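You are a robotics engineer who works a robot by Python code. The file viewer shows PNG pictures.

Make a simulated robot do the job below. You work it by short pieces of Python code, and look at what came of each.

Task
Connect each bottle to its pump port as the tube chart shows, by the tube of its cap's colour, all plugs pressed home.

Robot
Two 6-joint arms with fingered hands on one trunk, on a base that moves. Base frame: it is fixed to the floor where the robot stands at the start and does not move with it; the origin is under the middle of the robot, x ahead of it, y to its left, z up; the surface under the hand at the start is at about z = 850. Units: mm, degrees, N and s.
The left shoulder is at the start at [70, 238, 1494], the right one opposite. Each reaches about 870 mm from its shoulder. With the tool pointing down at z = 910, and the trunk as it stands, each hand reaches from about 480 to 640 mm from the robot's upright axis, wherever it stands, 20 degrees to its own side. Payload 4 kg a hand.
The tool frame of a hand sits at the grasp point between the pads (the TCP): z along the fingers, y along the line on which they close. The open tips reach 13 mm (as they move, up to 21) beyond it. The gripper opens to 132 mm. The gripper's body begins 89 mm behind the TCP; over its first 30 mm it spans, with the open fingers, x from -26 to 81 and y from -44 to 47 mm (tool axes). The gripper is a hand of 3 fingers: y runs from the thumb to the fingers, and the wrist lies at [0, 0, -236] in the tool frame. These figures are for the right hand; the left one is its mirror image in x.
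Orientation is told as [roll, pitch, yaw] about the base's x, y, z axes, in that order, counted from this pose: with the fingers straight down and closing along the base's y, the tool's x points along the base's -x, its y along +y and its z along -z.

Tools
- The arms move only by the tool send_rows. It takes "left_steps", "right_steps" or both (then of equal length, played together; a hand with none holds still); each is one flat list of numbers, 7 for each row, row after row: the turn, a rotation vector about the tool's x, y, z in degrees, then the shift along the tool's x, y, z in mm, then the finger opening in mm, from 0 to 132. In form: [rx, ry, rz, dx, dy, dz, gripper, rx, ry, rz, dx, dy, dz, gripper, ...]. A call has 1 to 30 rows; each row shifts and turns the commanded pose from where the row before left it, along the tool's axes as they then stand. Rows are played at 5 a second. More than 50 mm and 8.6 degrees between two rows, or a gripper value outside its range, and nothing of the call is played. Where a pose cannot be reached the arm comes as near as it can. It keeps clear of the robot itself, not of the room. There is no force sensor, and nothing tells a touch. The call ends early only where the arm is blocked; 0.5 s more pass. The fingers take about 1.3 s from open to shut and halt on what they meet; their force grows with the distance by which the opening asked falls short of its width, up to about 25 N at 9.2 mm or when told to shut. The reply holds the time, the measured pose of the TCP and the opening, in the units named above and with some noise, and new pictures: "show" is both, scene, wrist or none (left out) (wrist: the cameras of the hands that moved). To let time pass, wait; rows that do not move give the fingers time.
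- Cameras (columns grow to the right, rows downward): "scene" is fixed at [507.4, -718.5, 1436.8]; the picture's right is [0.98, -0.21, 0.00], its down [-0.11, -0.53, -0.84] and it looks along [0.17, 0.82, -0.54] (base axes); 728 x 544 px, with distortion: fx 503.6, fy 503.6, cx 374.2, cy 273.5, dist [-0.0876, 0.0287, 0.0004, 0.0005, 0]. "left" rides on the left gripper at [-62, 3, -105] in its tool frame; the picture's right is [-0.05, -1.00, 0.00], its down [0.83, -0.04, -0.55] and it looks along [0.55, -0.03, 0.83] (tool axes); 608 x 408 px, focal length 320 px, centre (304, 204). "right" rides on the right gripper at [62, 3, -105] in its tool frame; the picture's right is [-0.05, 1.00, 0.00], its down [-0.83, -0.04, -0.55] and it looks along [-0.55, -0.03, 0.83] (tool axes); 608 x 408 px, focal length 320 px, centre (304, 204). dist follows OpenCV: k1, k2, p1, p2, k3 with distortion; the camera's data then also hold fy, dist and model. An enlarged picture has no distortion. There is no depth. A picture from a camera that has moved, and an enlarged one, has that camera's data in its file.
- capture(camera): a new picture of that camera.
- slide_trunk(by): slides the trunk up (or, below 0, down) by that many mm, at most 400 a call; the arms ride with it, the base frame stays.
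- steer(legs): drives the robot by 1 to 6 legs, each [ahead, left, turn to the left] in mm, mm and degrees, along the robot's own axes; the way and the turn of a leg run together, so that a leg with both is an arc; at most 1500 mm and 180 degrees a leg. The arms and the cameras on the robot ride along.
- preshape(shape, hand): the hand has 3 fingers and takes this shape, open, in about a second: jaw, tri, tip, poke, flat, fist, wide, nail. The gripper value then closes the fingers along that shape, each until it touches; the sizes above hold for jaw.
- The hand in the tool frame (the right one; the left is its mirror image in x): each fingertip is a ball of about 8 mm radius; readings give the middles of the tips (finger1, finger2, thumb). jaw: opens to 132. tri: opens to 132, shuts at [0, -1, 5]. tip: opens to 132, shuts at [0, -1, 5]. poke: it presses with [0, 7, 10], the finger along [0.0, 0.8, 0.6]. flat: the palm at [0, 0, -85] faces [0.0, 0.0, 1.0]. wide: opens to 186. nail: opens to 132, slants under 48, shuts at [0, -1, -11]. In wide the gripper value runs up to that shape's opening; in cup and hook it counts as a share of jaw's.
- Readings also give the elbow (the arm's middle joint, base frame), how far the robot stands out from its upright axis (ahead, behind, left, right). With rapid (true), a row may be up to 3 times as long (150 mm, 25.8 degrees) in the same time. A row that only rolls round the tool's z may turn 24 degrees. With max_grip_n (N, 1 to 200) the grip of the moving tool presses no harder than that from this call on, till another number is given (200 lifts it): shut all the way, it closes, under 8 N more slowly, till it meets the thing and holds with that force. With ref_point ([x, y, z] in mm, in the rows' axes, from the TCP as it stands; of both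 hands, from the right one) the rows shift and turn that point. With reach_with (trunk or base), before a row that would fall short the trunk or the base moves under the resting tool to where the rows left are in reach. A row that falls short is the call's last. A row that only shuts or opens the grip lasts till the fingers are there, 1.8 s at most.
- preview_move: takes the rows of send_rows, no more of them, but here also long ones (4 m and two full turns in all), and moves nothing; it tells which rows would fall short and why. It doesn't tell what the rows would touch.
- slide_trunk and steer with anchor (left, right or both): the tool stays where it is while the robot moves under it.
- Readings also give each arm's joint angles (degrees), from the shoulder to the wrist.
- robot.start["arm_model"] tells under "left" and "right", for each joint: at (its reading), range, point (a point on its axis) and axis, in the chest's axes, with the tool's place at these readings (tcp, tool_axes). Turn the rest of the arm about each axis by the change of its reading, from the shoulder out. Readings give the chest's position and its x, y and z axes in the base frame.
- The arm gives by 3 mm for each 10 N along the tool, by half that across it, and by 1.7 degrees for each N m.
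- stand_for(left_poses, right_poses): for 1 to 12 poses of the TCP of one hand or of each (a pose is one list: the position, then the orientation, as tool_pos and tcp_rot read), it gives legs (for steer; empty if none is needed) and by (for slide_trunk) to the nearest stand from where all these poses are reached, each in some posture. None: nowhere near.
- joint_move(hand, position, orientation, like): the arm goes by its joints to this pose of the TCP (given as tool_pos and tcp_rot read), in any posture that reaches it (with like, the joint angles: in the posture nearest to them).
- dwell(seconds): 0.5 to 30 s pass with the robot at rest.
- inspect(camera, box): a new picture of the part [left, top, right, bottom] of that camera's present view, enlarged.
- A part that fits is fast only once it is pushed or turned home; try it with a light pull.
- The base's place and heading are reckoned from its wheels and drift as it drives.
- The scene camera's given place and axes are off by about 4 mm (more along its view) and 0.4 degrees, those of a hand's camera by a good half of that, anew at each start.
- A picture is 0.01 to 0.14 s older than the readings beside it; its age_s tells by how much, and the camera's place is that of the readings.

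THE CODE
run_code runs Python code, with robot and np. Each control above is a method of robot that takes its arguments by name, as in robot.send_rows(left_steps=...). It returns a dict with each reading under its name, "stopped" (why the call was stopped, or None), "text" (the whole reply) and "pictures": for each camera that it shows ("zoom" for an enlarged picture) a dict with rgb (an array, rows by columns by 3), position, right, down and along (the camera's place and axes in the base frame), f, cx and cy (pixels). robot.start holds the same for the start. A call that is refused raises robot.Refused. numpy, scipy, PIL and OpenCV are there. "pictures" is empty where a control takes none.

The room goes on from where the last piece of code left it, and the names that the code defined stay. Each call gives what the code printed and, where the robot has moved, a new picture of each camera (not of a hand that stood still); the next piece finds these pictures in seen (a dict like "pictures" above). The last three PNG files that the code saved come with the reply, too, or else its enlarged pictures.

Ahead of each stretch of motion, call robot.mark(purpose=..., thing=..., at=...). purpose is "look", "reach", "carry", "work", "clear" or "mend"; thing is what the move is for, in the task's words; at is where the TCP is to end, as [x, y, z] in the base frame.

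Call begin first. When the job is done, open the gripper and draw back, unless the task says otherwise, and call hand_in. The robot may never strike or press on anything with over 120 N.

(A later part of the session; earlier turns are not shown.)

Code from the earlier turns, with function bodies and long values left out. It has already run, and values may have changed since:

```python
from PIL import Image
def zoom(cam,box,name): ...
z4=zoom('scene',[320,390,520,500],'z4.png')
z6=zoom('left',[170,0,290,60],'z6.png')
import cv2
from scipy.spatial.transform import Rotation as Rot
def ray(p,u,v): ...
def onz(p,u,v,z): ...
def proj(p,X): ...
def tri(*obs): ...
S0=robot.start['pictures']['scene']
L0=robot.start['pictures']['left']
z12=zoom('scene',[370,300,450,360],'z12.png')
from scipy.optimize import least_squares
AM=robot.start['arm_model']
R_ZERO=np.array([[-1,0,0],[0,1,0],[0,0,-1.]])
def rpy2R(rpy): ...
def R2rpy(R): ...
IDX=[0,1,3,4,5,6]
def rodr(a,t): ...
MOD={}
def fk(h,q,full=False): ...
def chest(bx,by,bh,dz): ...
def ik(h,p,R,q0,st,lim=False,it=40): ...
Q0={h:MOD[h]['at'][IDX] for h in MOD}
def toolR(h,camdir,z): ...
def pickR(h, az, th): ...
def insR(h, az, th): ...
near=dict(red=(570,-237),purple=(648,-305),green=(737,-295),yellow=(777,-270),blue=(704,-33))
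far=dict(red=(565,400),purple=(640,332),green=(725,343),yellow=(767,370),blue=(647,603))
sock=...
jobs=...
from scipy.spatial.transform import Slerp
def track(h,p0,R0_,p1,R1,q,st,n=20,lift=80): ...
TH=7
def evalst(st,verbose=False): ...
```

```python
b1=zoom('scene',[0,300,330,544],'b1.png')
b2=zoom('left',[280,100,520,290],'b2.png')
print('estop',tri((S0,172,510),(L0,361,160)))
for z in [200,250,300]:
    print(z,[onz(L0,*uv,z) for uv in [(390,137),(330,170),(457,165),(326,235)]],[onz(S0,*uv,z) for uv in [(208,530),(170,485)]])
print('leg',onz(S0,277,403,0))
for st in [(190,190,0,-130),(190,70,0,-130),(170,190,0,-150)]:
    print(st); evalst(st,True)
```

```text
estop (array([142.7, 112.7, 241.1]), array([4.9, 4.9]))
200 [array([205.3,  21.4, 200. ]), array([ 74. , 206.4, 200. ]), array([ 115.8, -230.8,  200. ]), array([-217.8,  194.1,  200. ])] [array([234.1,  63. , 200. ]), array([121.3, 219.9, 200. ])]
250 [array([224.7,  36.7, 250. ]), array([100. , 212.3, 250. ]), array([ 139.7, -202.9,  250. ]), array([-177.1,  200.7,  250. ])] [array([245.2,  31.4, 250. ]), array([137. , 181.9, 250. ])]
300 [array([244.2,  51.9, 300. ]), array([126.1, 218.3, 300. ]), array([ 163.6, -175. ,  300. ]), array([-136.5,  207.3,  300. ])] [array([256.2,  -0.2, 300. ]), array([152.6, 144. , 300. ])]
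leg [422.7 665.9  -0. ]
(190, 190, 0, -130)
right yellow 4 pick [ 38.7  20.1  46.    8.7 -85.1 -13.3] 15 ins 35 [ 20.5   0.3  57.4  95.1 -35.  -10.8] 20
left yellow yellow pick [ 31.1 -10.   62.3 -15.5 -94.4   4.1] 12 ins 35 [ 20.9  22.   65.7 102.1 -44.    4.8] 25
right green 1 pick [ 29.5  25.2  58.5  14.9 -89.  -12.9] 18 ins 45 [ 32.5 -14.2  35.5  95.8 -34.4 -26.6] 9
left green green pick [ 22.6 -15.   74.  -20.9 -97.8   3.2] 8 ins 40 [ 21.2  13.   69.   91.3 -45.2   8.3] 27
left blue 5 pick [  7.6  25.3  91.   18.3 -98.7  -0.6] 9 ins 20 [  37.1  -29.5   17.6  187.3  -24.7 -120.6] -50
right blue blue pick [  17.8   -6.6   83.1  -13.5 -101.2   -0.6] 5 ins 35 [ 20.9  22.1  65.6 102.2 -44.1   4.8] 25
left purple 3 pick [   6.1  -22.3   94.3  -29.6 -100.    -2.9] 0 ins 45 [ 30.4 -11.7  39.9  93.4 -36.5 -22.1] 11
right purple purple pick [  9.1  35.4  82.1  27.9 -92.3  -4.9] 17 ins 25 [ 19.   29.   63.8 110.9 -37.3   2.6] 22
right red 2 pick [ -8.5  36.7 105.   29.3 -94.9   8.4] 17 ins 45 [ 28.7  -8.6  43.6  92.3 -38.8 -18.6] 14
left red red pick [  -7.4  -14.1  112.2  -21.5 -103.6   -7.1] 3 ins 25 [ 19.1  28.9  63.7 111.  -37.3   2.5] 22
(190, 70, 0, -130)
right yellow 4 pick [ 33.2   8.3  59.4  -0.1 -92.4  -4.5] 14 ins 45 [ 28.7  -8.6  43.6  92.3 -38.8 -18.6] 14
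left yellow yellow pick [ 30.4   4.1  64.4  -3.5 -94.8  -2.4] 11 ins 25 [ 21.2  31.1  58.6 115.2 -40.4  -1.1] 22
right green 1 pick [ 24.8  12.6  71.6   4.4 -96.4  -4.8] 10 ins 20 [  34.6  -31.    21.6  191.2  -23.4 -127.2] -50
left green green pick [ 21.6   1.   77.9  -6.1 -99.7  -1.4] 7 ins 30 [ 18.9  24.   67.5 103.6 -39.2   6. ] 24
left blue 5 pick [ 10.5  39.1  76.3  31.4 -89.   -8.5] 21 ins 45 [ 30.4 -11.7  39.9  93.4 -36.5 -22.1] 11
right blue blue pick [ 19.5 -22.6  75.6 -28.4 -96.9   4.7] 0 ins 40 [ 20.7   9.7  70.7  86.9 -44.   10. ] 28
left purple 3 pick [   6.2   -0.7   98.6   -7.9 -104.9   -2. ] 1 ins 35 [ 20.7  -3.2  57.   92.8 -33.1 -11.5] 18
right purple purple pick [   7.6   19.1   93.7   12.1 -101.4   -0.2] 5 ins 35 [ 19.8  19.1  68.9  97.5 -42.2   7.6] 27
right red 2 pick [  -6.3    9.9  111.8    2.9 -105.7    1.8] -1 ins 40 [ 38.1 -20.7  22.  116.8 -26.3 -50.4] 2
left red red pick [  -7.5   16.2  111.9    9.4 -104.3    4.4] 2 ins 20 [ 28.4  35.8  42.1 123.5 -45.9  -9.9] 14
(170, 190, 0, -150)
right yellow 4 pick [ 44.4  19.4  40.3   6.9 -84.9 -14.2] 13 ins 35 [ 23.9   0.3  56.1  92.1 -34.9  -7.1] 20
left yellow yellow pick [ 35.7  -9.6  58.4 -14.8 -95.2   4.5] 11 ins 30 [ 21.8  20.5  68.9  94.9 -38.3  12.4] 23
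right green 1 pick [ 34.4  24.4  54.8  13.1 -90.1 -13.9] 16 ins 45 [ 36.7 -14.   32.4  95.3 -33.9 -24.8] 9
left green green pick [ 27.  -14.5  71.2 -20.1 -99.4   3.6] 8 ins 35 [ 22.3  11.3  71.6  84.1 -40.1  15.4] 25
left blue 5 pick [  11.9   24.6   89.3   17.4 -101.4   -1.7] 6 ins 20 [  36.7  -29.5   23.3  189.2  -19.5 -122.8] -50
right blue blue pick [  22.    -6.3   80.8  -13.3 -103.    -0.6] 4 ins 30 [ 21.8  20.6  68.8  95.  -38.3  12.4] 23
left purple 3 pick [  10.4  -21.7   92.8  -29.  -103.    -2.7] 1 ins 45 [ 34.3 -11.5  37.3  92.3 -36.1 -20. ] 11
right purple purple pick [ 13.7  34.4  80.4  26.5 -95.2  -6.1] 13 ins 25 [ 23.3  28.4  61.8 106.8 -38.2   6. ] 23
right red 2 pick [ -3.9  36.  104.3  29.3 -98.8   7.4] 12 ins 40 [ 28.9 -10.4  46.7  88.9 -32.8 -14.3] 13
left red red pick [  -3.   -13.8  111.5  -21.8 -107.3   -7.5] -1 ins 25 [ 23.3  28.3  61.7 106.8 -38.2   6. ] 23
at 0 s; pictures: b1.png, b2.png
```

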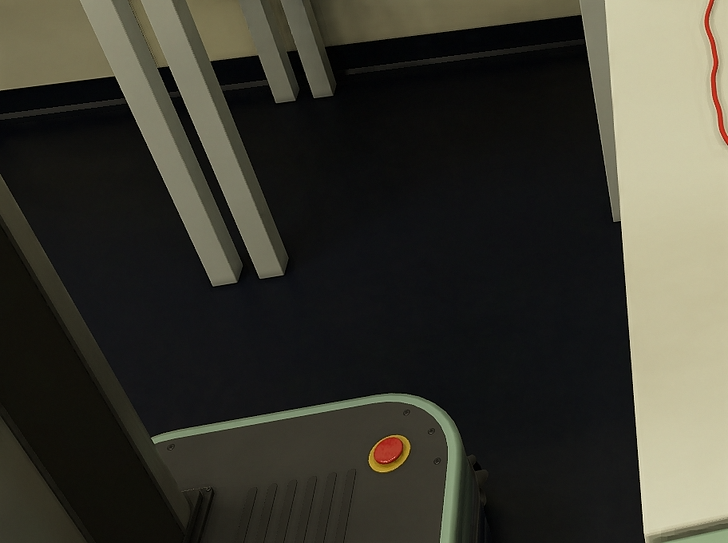

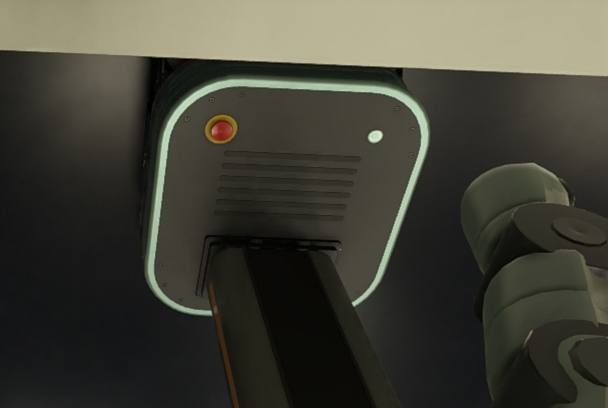

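```python
robot.mark(purpose='reach',thing='yellow tube',at=[777,-265,930])
r=robot.steer(legs=[[190,180,0]])
print(r['text'])
A1={c:robot.capture(camera=c)['pictures'][c] for c in ['left','right']}
r=robot.slide_trunk(by=-130)
print(r['text'])
c=robot.capture(camera='right'); print(c.keys()); print(c['text'])
```

```text
t: 2.4
left_tool_pos: [729.3, 505.6, 1090.0]
left_tcp_rot: [-0.3, 0.2, 0.0]
left_gripper_width: 132.2
left_shape: jaw
left_fingertips: [[-11.6, 74.3, 5.2], [12.0, 74.0, 4.9], [0.2, -75.0, 3.5]]
left_joint angles: [25.0, 13.8, 0.0, 89.5, 13.8, -114.5, 89.9]
left_elbow: [423.5, 494.6, 1224.5]
right_tool_pos: [833.2, 63.9, 1203.0]
right_tcp_rot: [-0.1, 0.1, 0.0]
right_gripper_width: 131.7
right_shape: jaw
right_fingertips: [[12.0, 73.4, 4.8], [-11.6, 74.2, 5.6], [-0.8, -74.6, 4.4]]
right_joint angles: [53.2, -13.8, 0.0, 62.0, -9.2, -115.6, -82.9]
right_elbow: [530.5, 21.1, 1329.6]
trunk travel left (down, up): [-940.0, 0.0]
robot x, y, heading: [196.2, 183.8, -0.2]
stands out: [681.0, 262.0, 407.0, 301.0]
chest position: [203.0, 184.0, 1493.6]
chest axes: [[1.0, -0.0016, -0.0048], [0.0016, 1.0, -0.0019], [0.0048, 0.0019, 1.0]]
t: 4.6
left_tool_pos: [727.5, 503.1, 961.9]
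left_tcp_rot: [-0.2, 0.1, 0.0]
left_gripper_width: 132.2
left_shape: jaw
left_fingertips: [[-11.6, 74.3, 5.2], [12.0, 74.0, 4.9], [0.2, -75.0, 3.5]]
left_joint angles: [25.1, 13.8, 0.0, 89.6, 13.8, -114.5, 89.9]
left_elbow: [425.1, 493.4, 1095.5]
right_tool_pos: [830.2, 61.6, 1073.6]
right_tcp_rot: [0.0, 0.0, 0.0]
right_gripper_width: 131.7
right_shape: jaw
right_fingertips: [[12.0, 73.4, 4.8], [-11.6, 74.2, 5.6], [-0.8, -74.6, 4.4]]
right_joint angles: [53.2, -13.8, 0.0, 62.1, -9.2, -115.7, -82.9]
right_elbow: [532.0, 22.5, 1202.4]
trunk travel left (down, up): [-810.0, 130.0]
robot x, y, heading: [196.2, 183.7, -0.2]
stands out: [678.0, 262.0, 406.0, 303.0]
chest position: [199.7, 183.1, 1365.2]
chest axes: [[1.0, -0.0017, -0.0032], [0.0017, 1.0, -0.0006], [0.0032, 0.0006, 1.0]]
dict_keys(['stopped', 'text', 'taken', 'pictures'])
taken
at 5 s; pictures: scene, right, left
```

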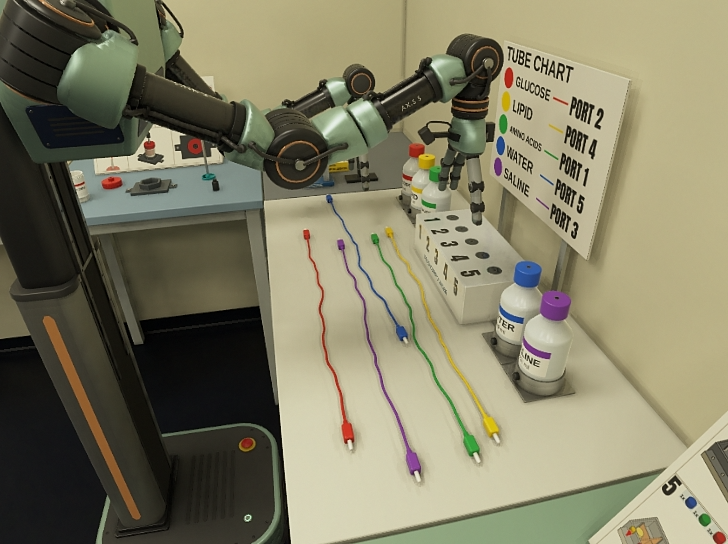

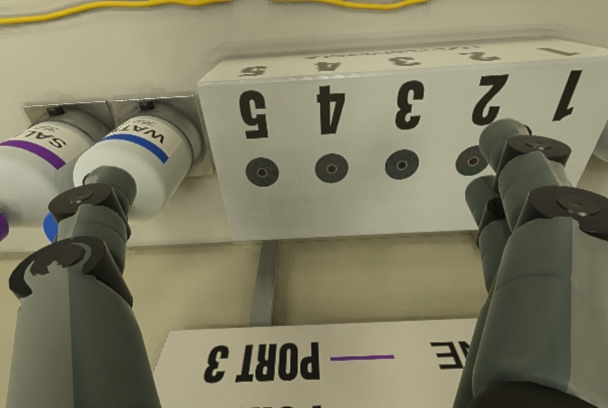

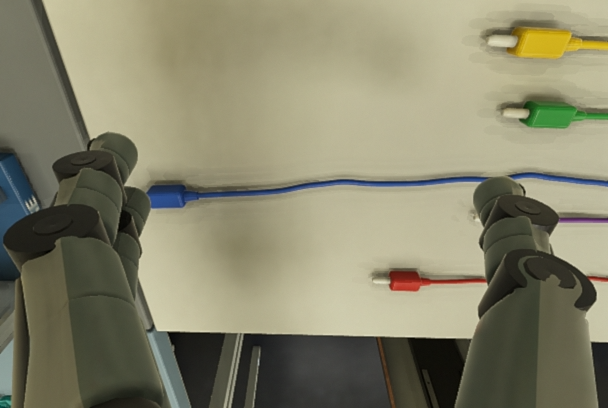

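```python
last=r
B={c:seen[c] for c in seen}
y1=zoom('left',[470,10,600,140],'y1.png')
y2=zoom('right',[230,130,430,210],'y2.png')
y3=zoom('left',[130,160,230,230],'y3.png')
for i in range(4):
    p=robot.capture(camera='right')['pictures']['right']; print(p['position'],p['along']*1000,p['right']*1000)
print([onz(B['right'],*uv,930) for uv in [(262,172),(331,168),(402,164),(474,160)]])
print([onz(B['left'],*uv,856) for uv in [(486,40),(515,41),(570,43),(502,112),(527,114),(573,115),(373,279),(390,280),(420,280)]])
```

```text
[ 768.6   65.8 1179. ] [ 553.2  -32.3 -832.5] [ 55.1 998.4  -2.1]
[ 768.6   65.8 1179. ] [ 553.2  -32.3 -832.5] [ 55.1 998.4  -2.1]
[ 768.6   65.8 1179. ] [ 553.2  -32.3 -832.5] [ 55.1 998.4  -2.1]
[ 768.6   65.8 1179. ] [ 553.2  -32.3 -832.5] [ 55.1 998.4  -2.1]
[array([898.5,  21.3, 930. ]), array([897.8,  81.6, 930. ]), array([897.3, 142.7, 930. ]), array([896.8, 203.7, 930. ])]
[array([769.6, 396. , 856. ]), array([769.9, 378.7, 856. ]), array([770.5, 345.6, 856. ]), array([728. , 369.7, 856. ]), array([727.5, 352.4, 856. ]), array([728.3, 321.4, 856. ]), array([566.5, 428.4, 856. ]), array([566. , 412.2, 856. ]), array([567.4, 383.9, 856. ])]
at 5 s; pictures: y1.png, y2.png, y3.png
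```

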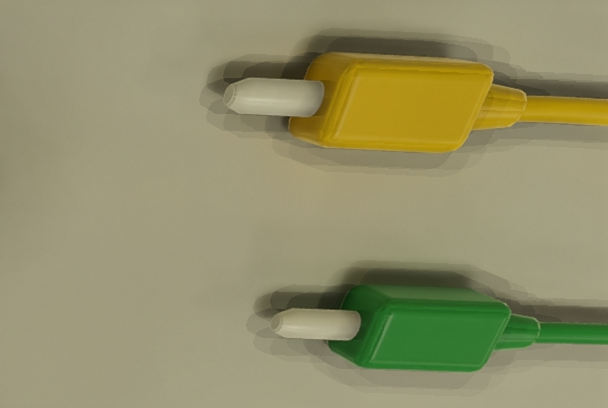

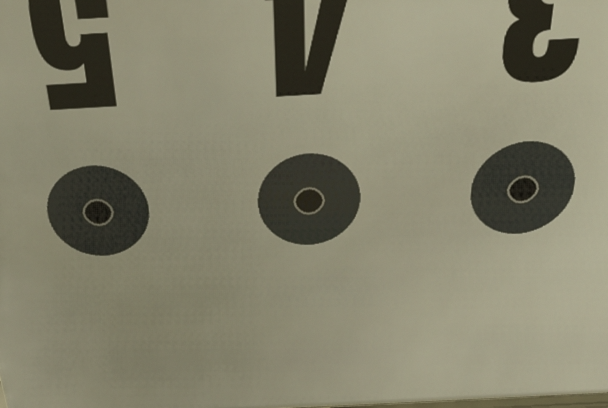

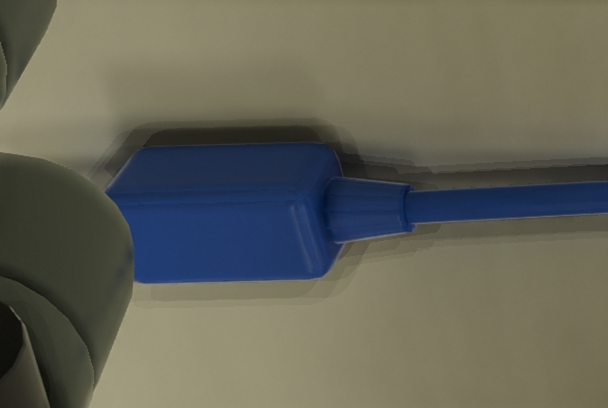

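```python
from math import comb
def pose(h,r=None):
    r=r or last; return np.array(r[h+'_tool_pos'],float),rpy2R(r[h+'_tcp_rot'])
GRIP={'left':132.,'right':132.}
def bez(P,t):
    P=np.array(P,float); n=len(P)-1
    return sum(comb(n,i)*t**i*(1-t)**(n-i)*P[i] for i in range(n+1))
def ease(t,k=0.25):
    v=1/(1-k)
    return v*t*t/(2*k) if t<k else (1-v*(1-t)**2/(2*k) if t>1-k else v*(t-k/2))
def sstep(t,a,b):
    u=min(1,max(0,(t-a)/(b-a))); return u
def mkpath(h,p1,R1=None,g=None,via=(),n=10,rw=(0,1),gw=(0,1),start=None,Rvia=None,k=0.25):
    p0,R0_=start[:2] if start else pose(h); g0=start[2] if start else GRIP[h]
    R1=R0_ if R1 is None else R1; g=g0 if g is None else g
    P=[p0]+list(via)+[p1]
    ts=np.linspace(0,1,200); pts=np.array([bez(P,t) for t in ts]); L=np.r_[0,np.cumsum(np.linalg.norm(np.diff(pts,axis=0),axis=1))]
    sl=Slerp([0,1],Rot.from_matrix([R0_,R1])); out=[]
    for i in range(1,n+1):
        u=ease(i/n,k); t=np.interp(u*L[-1],L,ts) if L[-1]>1e-6 else u
        w=ease(sstep(i/n,*rw),0.15)
        out.append((bez(P,t),sl(min(1,max(0,w))).as_matrix(),g0+(g-g0)*sstep(i/n,*gw)))
    return out
def rows(h,path,start=None):
    p,R=start or pose(h); out=[]
    for q,S,g in path:
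        out+=list(np.degrees(Rot.from_matrix(R.T@S).as_rotvec()))+list(R.T@(q-p))+[g]; p,R=q,S
    return [round(float(x),3) for x in out]
def stand(r=None):
    r=r or last; b=r['robot x, y, heading']; return (b[0],b[1],b[2],r['chest position'][2]-1494)
def check(h,path):
    q=np.array(last[h+'_joint angles'])[IDX]; w=1e9; em=0; dq=0; mp=1e9
    for p,R,g in path:
        q2,e,m=ik(h,p,R,q,stand()); dq=max(dq,np.abs(q2-q).max()); q=q2; w=min(w,m.min()); em=max(em,e); mp=min(mp,abs(q[4]))
    a=np.array(rows(h,path)).reshape(-1,7)
    print(h,'q',q,'margin %.1f err %.3f dq %.0f minpitch %.0f maxrot %.1f maxstep %.1f'%(w,em,dq,mp,np.linalg.norm(a[:,:3],axis=1).max(),np.linalg.norm(a[:,3:6],axis=1).max()))
def prev(**paths):
    for h,p in paths.items(): check(h,p)
    r=robot.preview_move(**{h+'_steps':rows(h,p) for h,p in paths.items()}); print(r['text'])
LOG=[]
def run(paths,**kw):
    global last
    r=robot.send_rows(**{h+'_steps':rows(h,p) for h,p in paths.items()},**kw); last=r; LOG.append(r)
    if r['stopped']: print('STOPPED',r['stopped'])
    for h,p in paths.items():
        GRIP[h]=p[-1][2]; pp,RR=pose(h)
        print(h,'pos',pp,'err',pp-p[-1][0],'roterr',np.round(np.degrees(Rot.from_matrix(RR@p[-1][1].T).as_rotvec()),2).tolist(),'w',r[h+'_gripper_width'],'tips',r[h+'_fingertips'],'q',r[h+'_joint angles'])
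    print('t',r['t'],'chest',r['chest position'])
    return r
pr=mkpath('right',[777,-259,900],pickR('right',-90,TH),28,via=[[770,-120,1060],[777,-259,1000]],n=15,gw=(0,0.6))
pl=mkpath('left',[770,351,900],pickR('left',90,TH),28,via=[[750,380,965]],n=15,gw=(0,0.6))
prev(left=pl,right=pr)
```

```text
left q [ 30.7 -11.9  68.1 -17.4 -99.9   3.5] margin -0.3 err 0.000 dq 7 minpitch 100 maxrot 7.1 maxstep 15.9
right q [ 35.4  19.7  57.6   9.  -93.3 -11.1] margin -5.3 err 0.000 dq 6 minpitch 93 maxrot 7.1 maxstep 35.6
right hand would fall short: row 2, 3, 4, 14 (row 2: joint 5 at its end (1 is at the shoulder); short by 15.0 mm and 5.0 degrees; another posture of the arm reaches the last pose; with reach_with the robot looks for a place from which the rows are in reach)
left fingertips at the last pose, as now bent (base frame): [[842.0, 339.0, 894.0], [842.0, 363.0, 897.0], [693.0, 352.0, 896.0]]
right fingertips at the last pose, as now bent (base frame): [[849.0, -248.0, 895.0], [849.0, -272.0, 898.0], [700.0, -260.0, 897.0]]
at 5 s; pictures: scene
```

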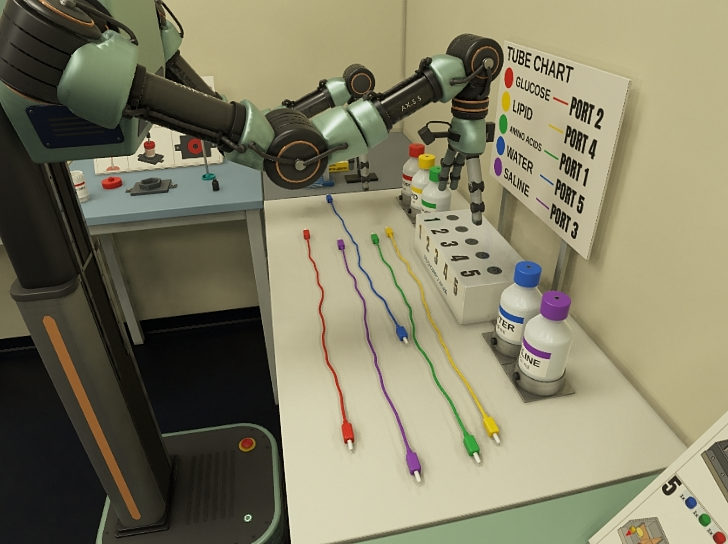

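```python
pr=mkpath('right',[777,-259,900],pickR('right',-90,TH),28,via=[[780,0,985],[770,-240,990]],n=15,gw=(0,0.5))
pl=mkpath('left',[770,351,900],pickR('left',90,TH),28,via=[[755,390,945]],n=15,gw=(0,0.5))
prev(left=pl,right=pr)
print(np.array([p[0] for p in pr]))
```

```text
left q [ 30.7 -11.9  68.1 -17.4 -99.9   3.5] margin 0.5 err 0.000 dq 7 minpitch 100 maxrot 7.1 maxstep 15.3
right q [ 35.4  19.7  57.6   9.  -93.3 -11.1] margin -0.2 err 0.000 dq 6 minpitch 93 maxrot 7.1 maxstep 34.0
every row is in reach
left fingertips at the last pose, as now bent (base frame): [[842.0, 340.0, 894.0], [842.0, 363.0, 897.0], [693.0, 352.0, 896.0]]
right fingertips at the last pose, as now bent (base frame): [[849.0, -249.0, 895.0], [849.0, -272.0, 898.0], [700.0, -260.0, 897.0]]
[[ 828.3   59.2 1070.3]
 [ 822.9   51.  1060.9]
 [ 814.9   34.9 1047.2]
 [ 805.6    9.2 1031.6]
 [ 797.5  -20.9 1018. ]
 [ 791.1  -52.2 1006.6]
 [ 786.   -84.2  996.5]
 [ 781.9 -116.6  986.8]
 [ 778.8 -148.9  976.7]
 [ 776.5 -180.8  965.4]
 [ 775.2 -211.8  951.5]
 [ 775.1 -237.8  933.9]
 [ 775.8 -252.4  916.8]
 [ 776.7 -257.9  904.4]
 [ 777.  -259.   900. ]]
at 5 s; pictures: scene
```

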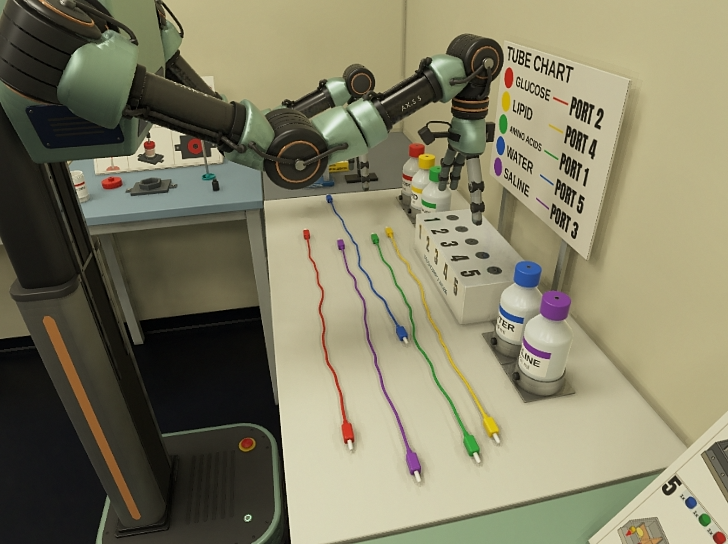

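```python
robot.mark(purpose='reach',thing='yellow tube plugs',at=[777,-259,900])
r=run(dict(left=pl,right=pr))
```

```text
left pos [766.9 349.7 900.5] err [-3.1 -1.3  0.5] roterr [0.3, -0.0, -0.3] w 26.5 tips [[-12.1, 21.7, 4.7], [11.7, 22.4, 5.1], [-1.0, -22.6, 5.1]] q [30.4, -12.3, 0.0, 69.4, -18.0, -100.4, 2.9]
right pos [ 774.5 -259.7  900.6] err [-2.5 -0.7  0.6] roterr [0.1, 0.1, -0.21] w 26.7 tips [[11.8, 21.8, 5.2], [-11.6, 22.1, 4.4], [-0.2, -22.7, 3.7]] q [34.7, 20.1, 0.0, 59.6, 9.7, -94.5, -10.6]
t 8.7 chest [199.5, 180.3, 1363.8]
at 9 s; pictures: scene, right, left
```

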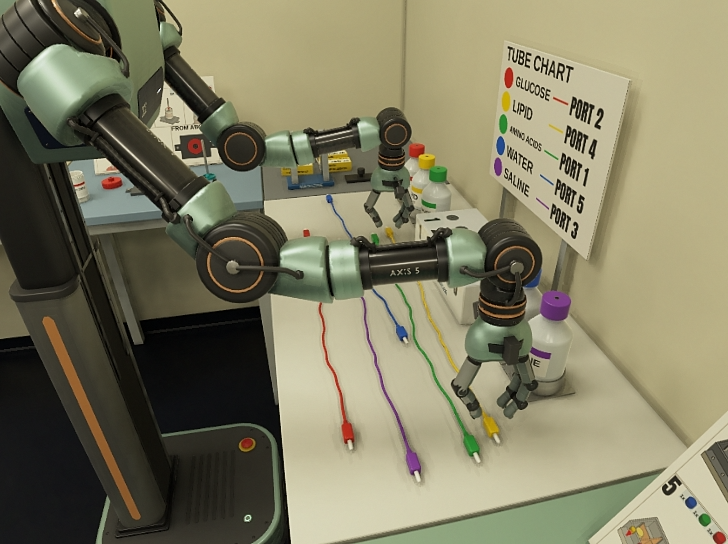

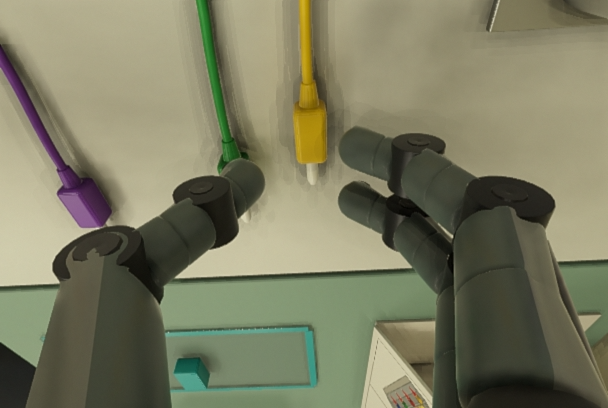

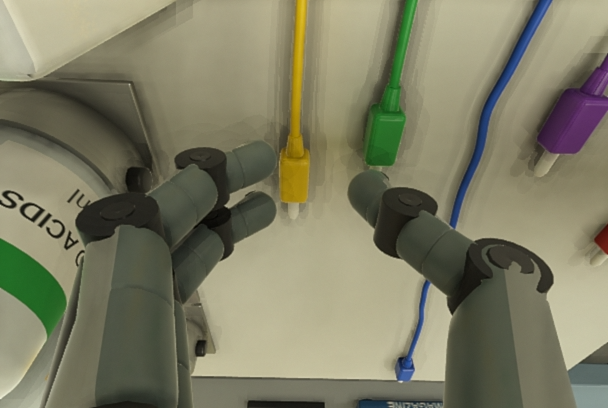

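```python
C={c:seen[c] for c in seen}
cr=zoom('right',[200,65,420,230],'cr.png')
cl=zoom('left',[200,110,420,250],'cl.png')
cs=zoom('scene',[440,350,560,450],'cs.png')
for p in (cr,cl): print({a:b for a,b in p.items() if a!='rgb'})
```

```text
{'position': array([ 777.4, -185.2,  996.9]), 'right': array([ 1. , -0.1,  0. ]), 'down': array([-0. , -0.8,  0.6]), 'along': array([-0. , -0.6, -0.8]), 'f': 792.0, 'cx': 289.2, 'cy': 343.7, 'age_s': 0.13}
{'position': array([768.2, 274.4, 996.5]), 'right': array([-1., -0., -0.]), 'down': array([-0. ,  0.8,  0.7]), 'along': array([-0. ,  0.7, -0.8]), 'f': 885.2, 'cx': 287.4, 'cy': 270.3, 'age_s': 0.121}
at 9 s; pictures: cr.png, cl.png, cs.png
```

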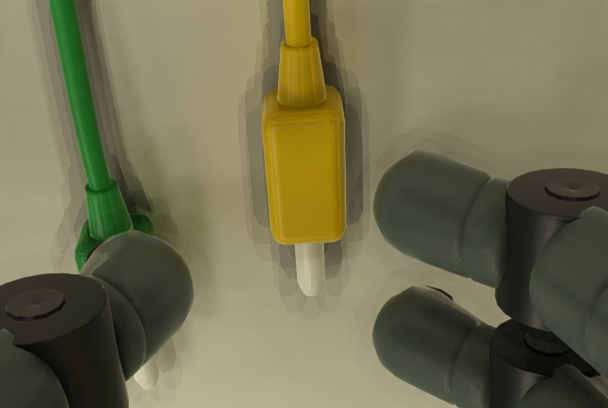

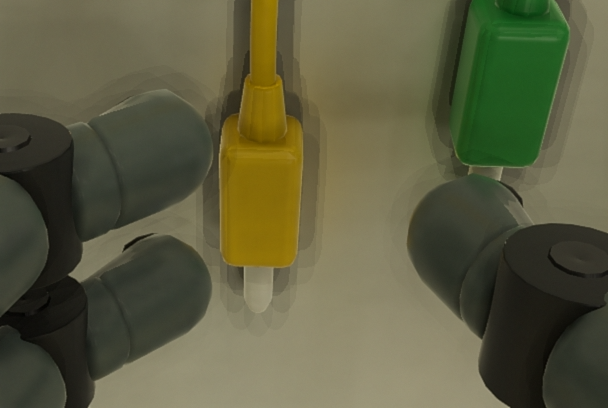

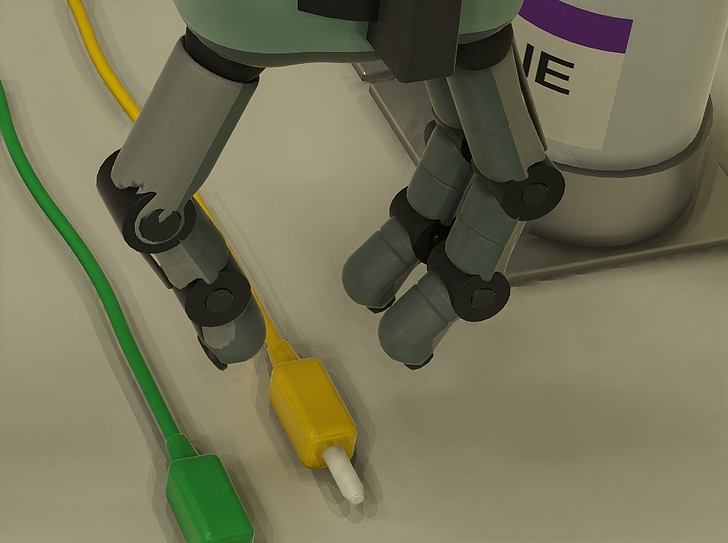

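```python
from scipy.spatial import ConvexHull
from scipy import ndimage as ndi
from PIL import ImageDraw
def projN(p,X):
    X=np.asarray(X,float)-p['position']; w=X@p['along']
    return np.c_[p['cx']+p['f']*(X@p['right'])/w,p['cy']+p['f']*(X@p['down'])/w]
ii=np.arange(120); ph=np.arccos(1-2*(ii+.5)/120); tt=np.pi*(1+5**.5)*ii
SPH=np.c_[np.cos(tt)*np.sin(ph),np.sin(tt)*np.sin(ph),np.cos(ph)]
SPH=np.vstack([SPH,np.eye(3),-np.eye(3)]+[[np.roll([np.cos(a),np.sin(a),0],k) for a in np.arange(0,6.28,np.pi/8)] for k in range(3)])
CIR=np.c_[np.zeros(40),np.cos(np.arange(40)*np.pi/20),np.sin(np.arange(40)*np.pi/20)]
DIM=dict(L=30.,W=15.,H=15.,r=2.,P=16.,rp=3.2,rt=1.8,ch=2.5,S=9.,r1=4.3,r2=3.0)
# plug frame: x along the pin, origin on the front face, y across (closing), z up as it lies
def parts(D):
    c=np.array([[sx,sy,sz] for sx in (-D['r'],-D['L']+D['r']) for sy in (-D['W']/2+D['r'],D['W']/2-D['r']) for sz in (-D['H']/2+D['r'],D['H']/2-D['r'])])
    body=(c[:,None,:]+D['r']*SPH[None]).reshape(-1,3)
    rel=np.vstack([CIR*D['r1']+[-D['L'],0,0],CIR*D['r2']+[-D['L']-D['S'],0,0]])
    pin=np.vstack([CIR*D['rp'],CIR*D['rp']+[D['P']-D['ch'],0,0],CIR*D['rt']+[D['P'],0,0]])
    return body,rel,pin
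def hull(p,X):
    u=projN(p,X); H=ConvexHull(u); return u[H.vertices],H.equations
def sd(eq,pts): return (pts@eq[:,:2].T+eq[:,2]).max(1)
def colmap(rgb,col):
    f=cv2.GaussianBlur(rgb.astype(np.float32),(0,0),0.8); R_,G_,B_=f[...,0],f[...,1],f[...,2]; s=R_+G_+B_+15
    return {'yellow':((np.minimum(R_,G_*1.25)-B_)/s-0.27),'green':((G_-np.maximum(R_,B_))/s-0.12),'red':((R_-np.maximum(G_,B_))/s-0.22),'blue':((B_-np.maximum(R_,G_))/s-0.06),'purple':((np.minimum(R_,B_)-G_)/s-0.03)}[col]
def contour(rgb,col):
    m=colmap(rgb,col); pts=[]
    a,b=m[:,:-1],m[:,1:]; v,u=np.nonzero(a*b<0); pts.append(np.c_[u+a[v,u]/(a[v,u]-b[v,u]),v])
    a,b=m[:-1],m[1:]; v,u=np.nonzero(a*b<0); pts.append(np.c_[u,v+a[v,u]/(a[v,u]-b[v,u])])
    return np.vstack(pts)+0.5
def overlay(p,name,plug=None,D=None,pts=None,balls=(),marks=(),scale=1.5):
    im=Image.fromarray(p['rgb']); im=im.resize((int(im.width*scale),int(im.height*scale)),Image.BICUBIC); d=ImageDraw.Draw(im)
    if pts is not None:
        for u in pts*scale: d.point(tuple(u),fill=(255,0,255))
    if plug is not None:
        for X in parts(D or DIM):
            h_,_=hull(p,plug[0]+X@plug[1].T); h_=h_*scale; d.line([tuple(x) for x in h_]+[tuple(h_[0])],fill=(0,255,255))
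    for c,r_ in balls:
        h_,_=hull(p,c+r_*SPH); h_=h_*scale; d.line([tuple(x) for x in h_]+[tuple(h_[0])],fill=(255,255,255))
    for c in marks:
        u=projN(p,[c])[0]*scale; d.line([u[0]-6,u[1],u[0]+6,u[1]],fill=(255,0,0)); d.line([u[0],u[1]-6,u[0],u[1]+6],fill=(255,0,0))
    im.save(name)
def resid(p,pts,o,R,D):
    b,rel,pin=parts(D)
    return np.minimum(sd(hull(p,o+b@R.T)[1],pts),sd(hull(p,o+rel@R.T)[1],pts))
def select(p,pts,o,R,D,tol):
    b,rel,pin=parts(D); mm=np.linalg.norm(o-p['position'])/p['f']
    r_=resid(p,pts,o,R,D)*mm
    tube=np.vstack([CIR*4.0+[-D['L']-D['S']+1.5,0,0],CIR*4+[-D['L']-D['S']-15,0,0]])
    ok=(np.abs(r_)<tol)&(sd(hull(p,o+tube@R.T)[1],pts)>0)&(sd(hull(p,o+pin@R.T)[1],pts)*mm>0.7)
    return pts[ok]
def Rz(a): return rodr([0,0,1],np.radians(a))
def fitflat(p,col,x0,D=None,fixz=None,tols=(6,3,1.2,0.7)):
    D=D or DIM; allp=contour(p['rgb'],col); x=np.array(x0,float); mm=np.linalg.norm(x[:3]-p['position'])/p['f']
    for tol in tols:
        pts=select(p,allp,x[:3],Rz(x[3]),D,tol)[::2]
        f=lambda y: np.r_[resid(p,pts,y[:3],Rz(y[3]),D)*mm,0 if fixz is None else (y[2]-fixz)*3]
        s=least_squares(f,x,loss='soft_l1',f_scale=tol/4,diff_step=None,x_scale=1.0); x=s.x
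    return x,pts,np.sqrt(np.mean(s.fun**2))
def tipsW(h,r=None):
    r=r or last; p,R=pose(h,r); return [p+R@np.array(t) for t in r[h+'_fingertips']]
xr,pr_,e=fitflat(cr,'yellow',[778,-284,856,-90]); print(xr,e)
xl,pl_,e=fitflat(cl,'yellow',[770,378,856,90]); print(xl,e)
overlay(cr,'o1.png',(xr[:3],Rz(xr[3])),pts=pr_,balls=[(t,8) for t in tipsW('right')])
overlay(cl,'o2.png',(xl[:3],Rz(xl[3])),pts=pl_,balls=[(t,8) for t in tipsW('left')])
xy,py_,e=fitflat(y1,'yellow',[770,378,856,90]); print(xy,e)
overlay(y1,'o3.png',(xy[:3],Rz(xy[3])),pts=py_)
```

```text
[ 776.2 -281.1  844.8  -89.8] 0.24496566736481698
[769.3 395.7 851.3  90. ] 0.13190593758519
[768.2 370.4 841.7  90.1] 0.2839338735126481
at 9 s; pictures: o1.png, o2.png, o3.png
```

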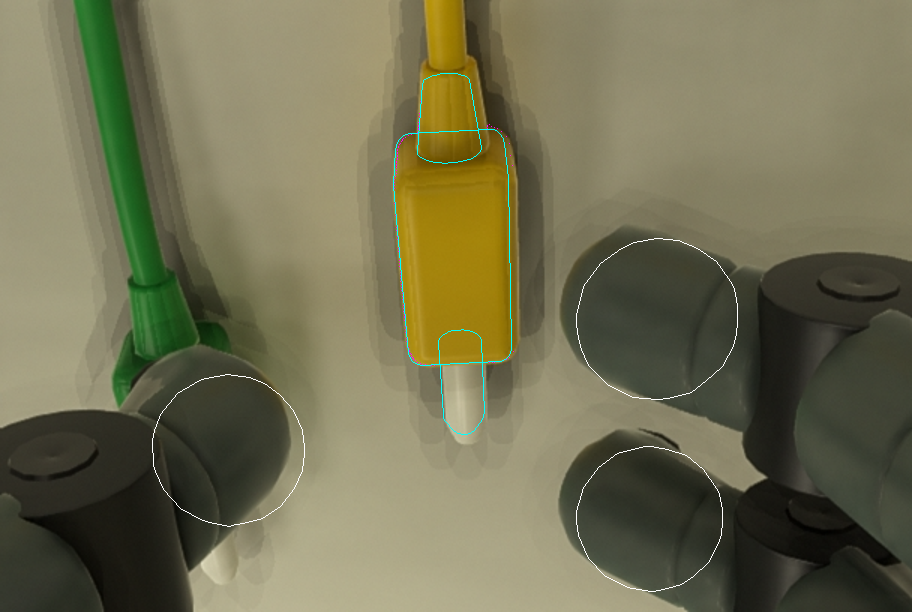

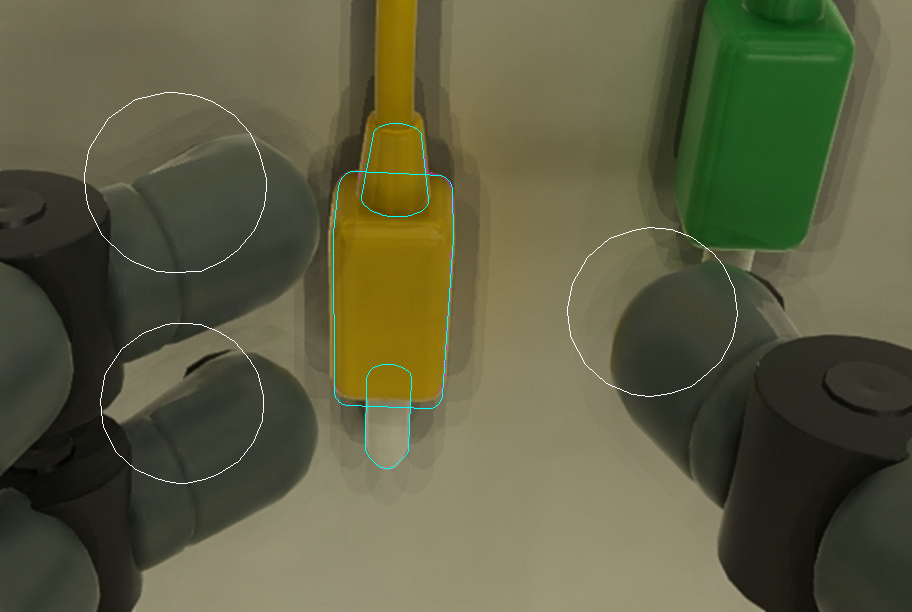

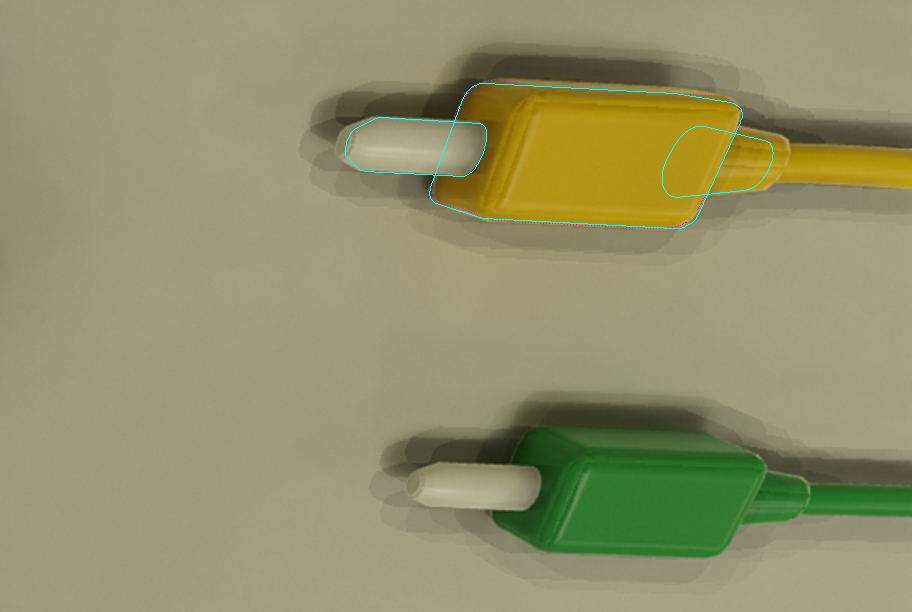

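```python
cr2=zoom('right',[30,140,150,240],'t.png')
cl2=zoom('left',[340,80,440,190],'t.png')
cl3=zoom('left',[510,70,608,190],'t.png')
cl4=zoom('left',[360,335,450,395],'t.png')
fr=zoom('right',[320,110,420,235],'fr.png')
fl=zoom('left',[205,130,305,245],'fl.png')
import time
def corr(p,*ds):
    q=dict(p); Rc=np.c_[p['right'],p['down'],p['along']]; Rc=Rot.from_matrix(Rc).as_matrix(); pos=np.array(p['position'],float)
    for d in ds:
        pos=pos+Rc@d[:3]; Rc=Rc@Rot.from_rotvec(np.radians(d[3:6])).as_matrix()
    q.update(position=pos,right=Rc[:,0],down=Rc[:,1],along=Rc[:,2]); return q
def rebase(p,b):
    q=dict(p); M=Rz(b[2])
    q.update(position=M@p['position']+[b[0],b[1],0],right=M@p['right'],down=M@p['down'],along=M@p['along']); return q
# first: plug proportions from single sharp views
keys=['L','H','r','S','r1','r2']
views=[(y1,'yellow',[770,378,856,90]),(y1,'green',[728,352,856,90]),(cr,'yellow',[778,-284,856,-90]),(cs,'yellow',[777,-284,856,-90]),(z12,'blue',[705,-47,856,-87]),(z6,'red',[565,414,856,90]),(cl2,'green',[728,365,856,90]),(z4,'purple',[649,-321,856,-90])]
D=dict(DIM); D.update(W=16.,H=16.,S=11,r1=5,r2=3.8)
X=[fitflat(p,c,x,D)[0] for p,c,x in views]
for it,tol in enumerate([1.5,0.8]):
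    P_=[select(p,contour(p['rgb'],c),x[:3],Rz(x[3]),D,tol)[::4] for (p,c,_),x in zip(views,X)]
    def f(y):
        E=dict(D); E.update(zip(keys,y[:6])); out=[]
        for k,(p,c,_) in enumerate(views):
            x=y[6+4*k:10+4*k]; out.append(resid(p,P_[k],x[:3],Rz(x[3]),E)*np.linalg.norm(X[k][:3]-p['position'])/p['f'])
        return np.concatenate(out)
    s=least_squares(f,np.r_[[D[k] for k in keys],np.ravel(X)],loss='soft_l1',f_scale=0.2,max_nfev=15)
    D.update(zip(keys,s.x[:6])); X=list(s.x[6:].reshape(-1,4)); print({k:round(float(v),2) for k,v in D.items()},np.sqrt(np.mean(s.fun**2)))
print(np.array(X))
overlay(y1,'o3.png',(X[0][:3],Rz(X[0][3])),D,pts=P_[0])
```

```text
{'L': 30.63, 'W': 16.0, 'H': 16.88, 'r': 2.87, 'P': 16.0, 'rp': 3.2, 'rt': 1.8, 'ch': 2.5, 'S': 22.13, 'r1': 4.73, 'r2': 2.26} 0.16960752361605833
{'L': 30.61, 'W': 16.0, 'H': 16.85, 'r': 2.86, 'P': 16.0, 'rp': 3.2, 'rt': 1.8, 'ch': 2.5, 'S': 35.67, 'r1': 4.83, 'r2': 0.0} 0.17564712198441298
[[ 767.3  364.6  832.4   90.5]
 [ 720.5  335.3  831.6   90.4]
 [ 776.4 -282.8  841.9  -90.1]
 [ 810.9 -230.1  781.8  -89.5]
 [ 731.3   42.4  776.8  -85.4]
 [ 561.3  423.4  816.4   90.3]
 [ 722.8  372.8  842.5   90.2]
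 [ 665.8 -274.1  786.2  -89.5]]
at 9 s; pictures: fr.png, fl.png, o3.png
```

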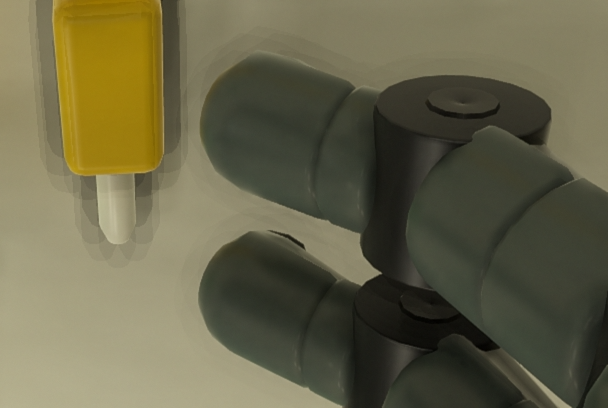

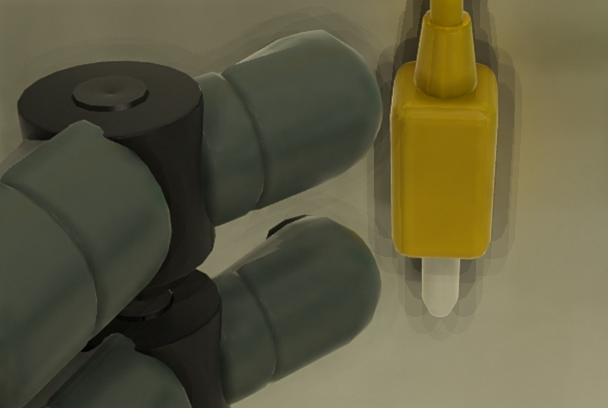

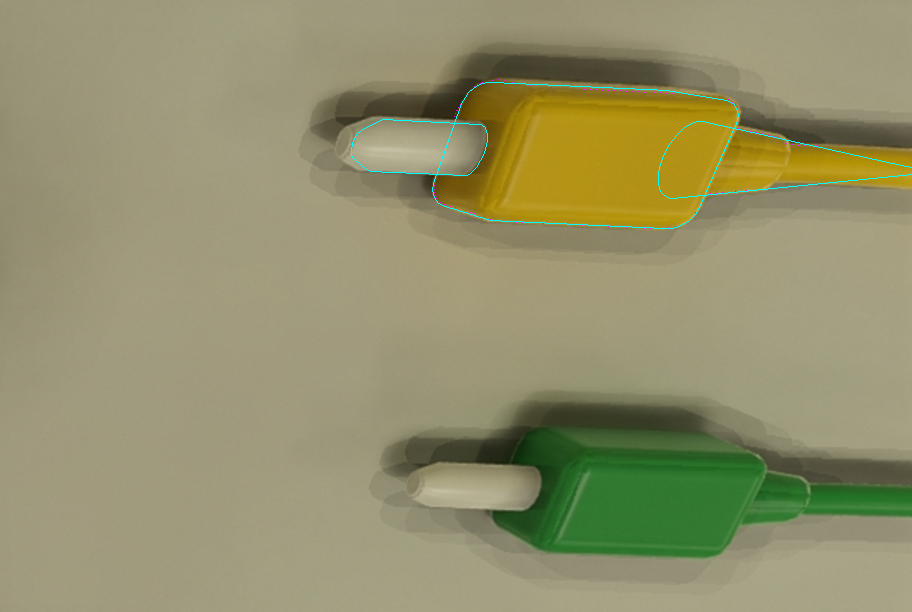

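```python
def outline(p,o,R,D,step=5,usepin=True):
    hs=[hull(p,o+X@R.T) for X in parts(D)]
    tube=hull(p,o+np.vstack([CIR*3.4+[-D['L']-D['S']+1.0,0,0],CIR*3.4+[-D['L']-D['S']-15,0,0]])@R.T)
    out=[]
    for k,(v,eq) in enumerate(hs):
        if k==2 and not usepin: continue
        v2=np.vstack([v,v[:1]]); seg=np.linalg.norm(np.diff(v2,axis=0),axis=1); Ls=np.r_[0,np.cumsum(seg)]
        s=np.arange(0,Ls[-1],step); pt=lambda s: np.c_[np.interp(s%Ls[-1],Ls,v2[:,0]),np.interp(s%Ls[-1],Ls,v2[:,1])]
        u=pt(s); t=pt(s+1.5)-pt(s-1.5); nrm=np.c_[t[:,1],-t[:,0]]; nrm/=np.linalg.norm(nrm,axis=1)[:,None]
        nrm*=np.sign(((u-v.mean(0))*nrm).sum(1))[:,None]
        ok=sd(tube[1],u)>2
        for j in range(3):
            if j!=k: ok&=sd(hs[j][1],u)>3
        H_,W_=p['rgb'].shape[:2]; ok&=(u[:,0]>8)&(u[:,0]<W_-8)&(u[:,1]>8)&(u[:,1]<H_-8)
        out+=[(k,a,b) for a,b in zip(u[ok],nrm[ok])]
    return out
def edges(p,col,o,R,D,tolmm,usepin=True,step=5):
    img=cv2.GaussianBlur(p['rgb'].astype(np.float32),(0,0),0.7); cm=colmap(p['rgb'],col)
    mm=np.linalg.norm(o-p['position'])/p['f']; tol=max(2.5,tolmm/mm); ss=np.arange(-tol,tol+.01,0.25); res=[]; dd=max(2.5,0.6/mm)
    def samp(im,u): return ndi.map_coordinates(im,[u[:,1]-.5,u[:,0]-.5],order=1,mode='nearest')
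    for k,u,nrm in outline(p,o,R,D,step,usepin):
        t=np.array([-nrm[1],nrm[0]]); line=u+ss[:,None]*nrm
        g=np.array([sum(samp(img[...,c],line+nrm*.75+w*t)-samp(img[...,c],line-nrm*.75+w*t) for w in (-1,0,1))/3 for c in range(3)])
        if k<2:
            sc=np.linalg.norm(g,axis=0)*((samp(cm,line-nrm*dd)>0)&(samp(cm,line+nrm*dd)<0))
        else:
            sc=np.maximum(0,-g.sum(0)/1.7)*(samp(cm,line+nrm*dd)<0)*(samp(cm,line-nrm*dd)<0)
        i=sc.argmax()
        if sc[i]>7 and 0<i<len(ss)-1: res.append((k,*line[i]))
    return np.array(res).reshape(-1,3)
def eres(p,E,o,R,D,PT=None):
    out=np.zeros(len(E))
    for k,X_ in enumerate(PT or parts(D)):
        m=E[:,0]==k
        if m.any(): out[m]=sd(hull(p,o+X_@R.T)[1],E[m,1:])
    return out*np.linalg.norm(o-p['position'])/p['f']
D=dict(L=28.,W=15.,H=15.,r=2.,P=16.,rp=3.2,rt=1.8,ch=2.5,S=10.,r1=4.6,r2=3.4)
X=[fitflat(p,c,x,D)[0] for p,c,x in views]
keys=['L','H','r','S','r1','r2','P','rp','rt','ch']; nk=len(keys)
for it,tol in enumerate([1.2,0.7]):
    E_=[edges(p,c,x[:3],Rz(x[3]),D,tol) for (p,c,_),x in zip(views,X)]
    def f(y):
        E=dict(D); E.update(zip(keys,y[:nk])); out=[(y[:nk]-[D[k] for k in keys])*0.2]; PT=parts(E)
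        for k,(p,c,_) in enumerate(views):
            x=y[nk+4*k:nk+4+4*k]; out.append(eres(p,E_[k],x[:3],Rz(x[3]),E,PT))
        return np.concatenate(out)
    s=least_squares(f,np.r_[[D[k] for k in keys],np.ravel(X)],loss='soft_l1',f_scale=0.15,max_nfev=15)
    D.update(zip(keys,s.x[:nk])); X=list(s.x[nk:].reshape(-1,4)); print({k:round(float(v),2) for k,v in D.items()},np.sqrt(np.mean(s.fun**2)))
print(np.array(X))
for i,k in enumerate([0,2,3]): overlay(views[k][0],f'o{i}.png',(X[k][:3],Rz(X[k][3])),D,pts=E_[k][:,1:])
```

```text
{'L': 28.47, 'W': 15.0, 'H': 15.3, 'r': 2.74, 'P': 14.86, 'rp': 3.12, 'rt': 2.72, 'ch': 1.66, 'S': 9.97, 'r1': 4.5, 'r2': 3.18} 0.23855344981430252
{'L': 28.46, 'W': 15.0, 'H': 15.19, 'r': 2.75, 'P': 14.94, 'rp': 3.12, 'rt': 2.68, 'ch': 1.54, 'S': 9.97, 'r1': 4.46, 'r2': 3.18} 0.19860634147716902
[[ 769.1  375.5  850.5   90. ]
 [ 726.   348.8  850.3   90.5]
 [ 776.8 -273.8  856.9  -89.8]
 [ 785.  -271.9  837.9  -89.5]
 [ 712.3  -22.8  833.   -85.2]
 [ 563.8  416.   845.1   89.9]
 [ 726.6  364.8  855.3   90.7]
 [ 653.9 -307.   834.3  -89.6]]
at 9 s; pictures: o0.png, o1.png, o2.png
```

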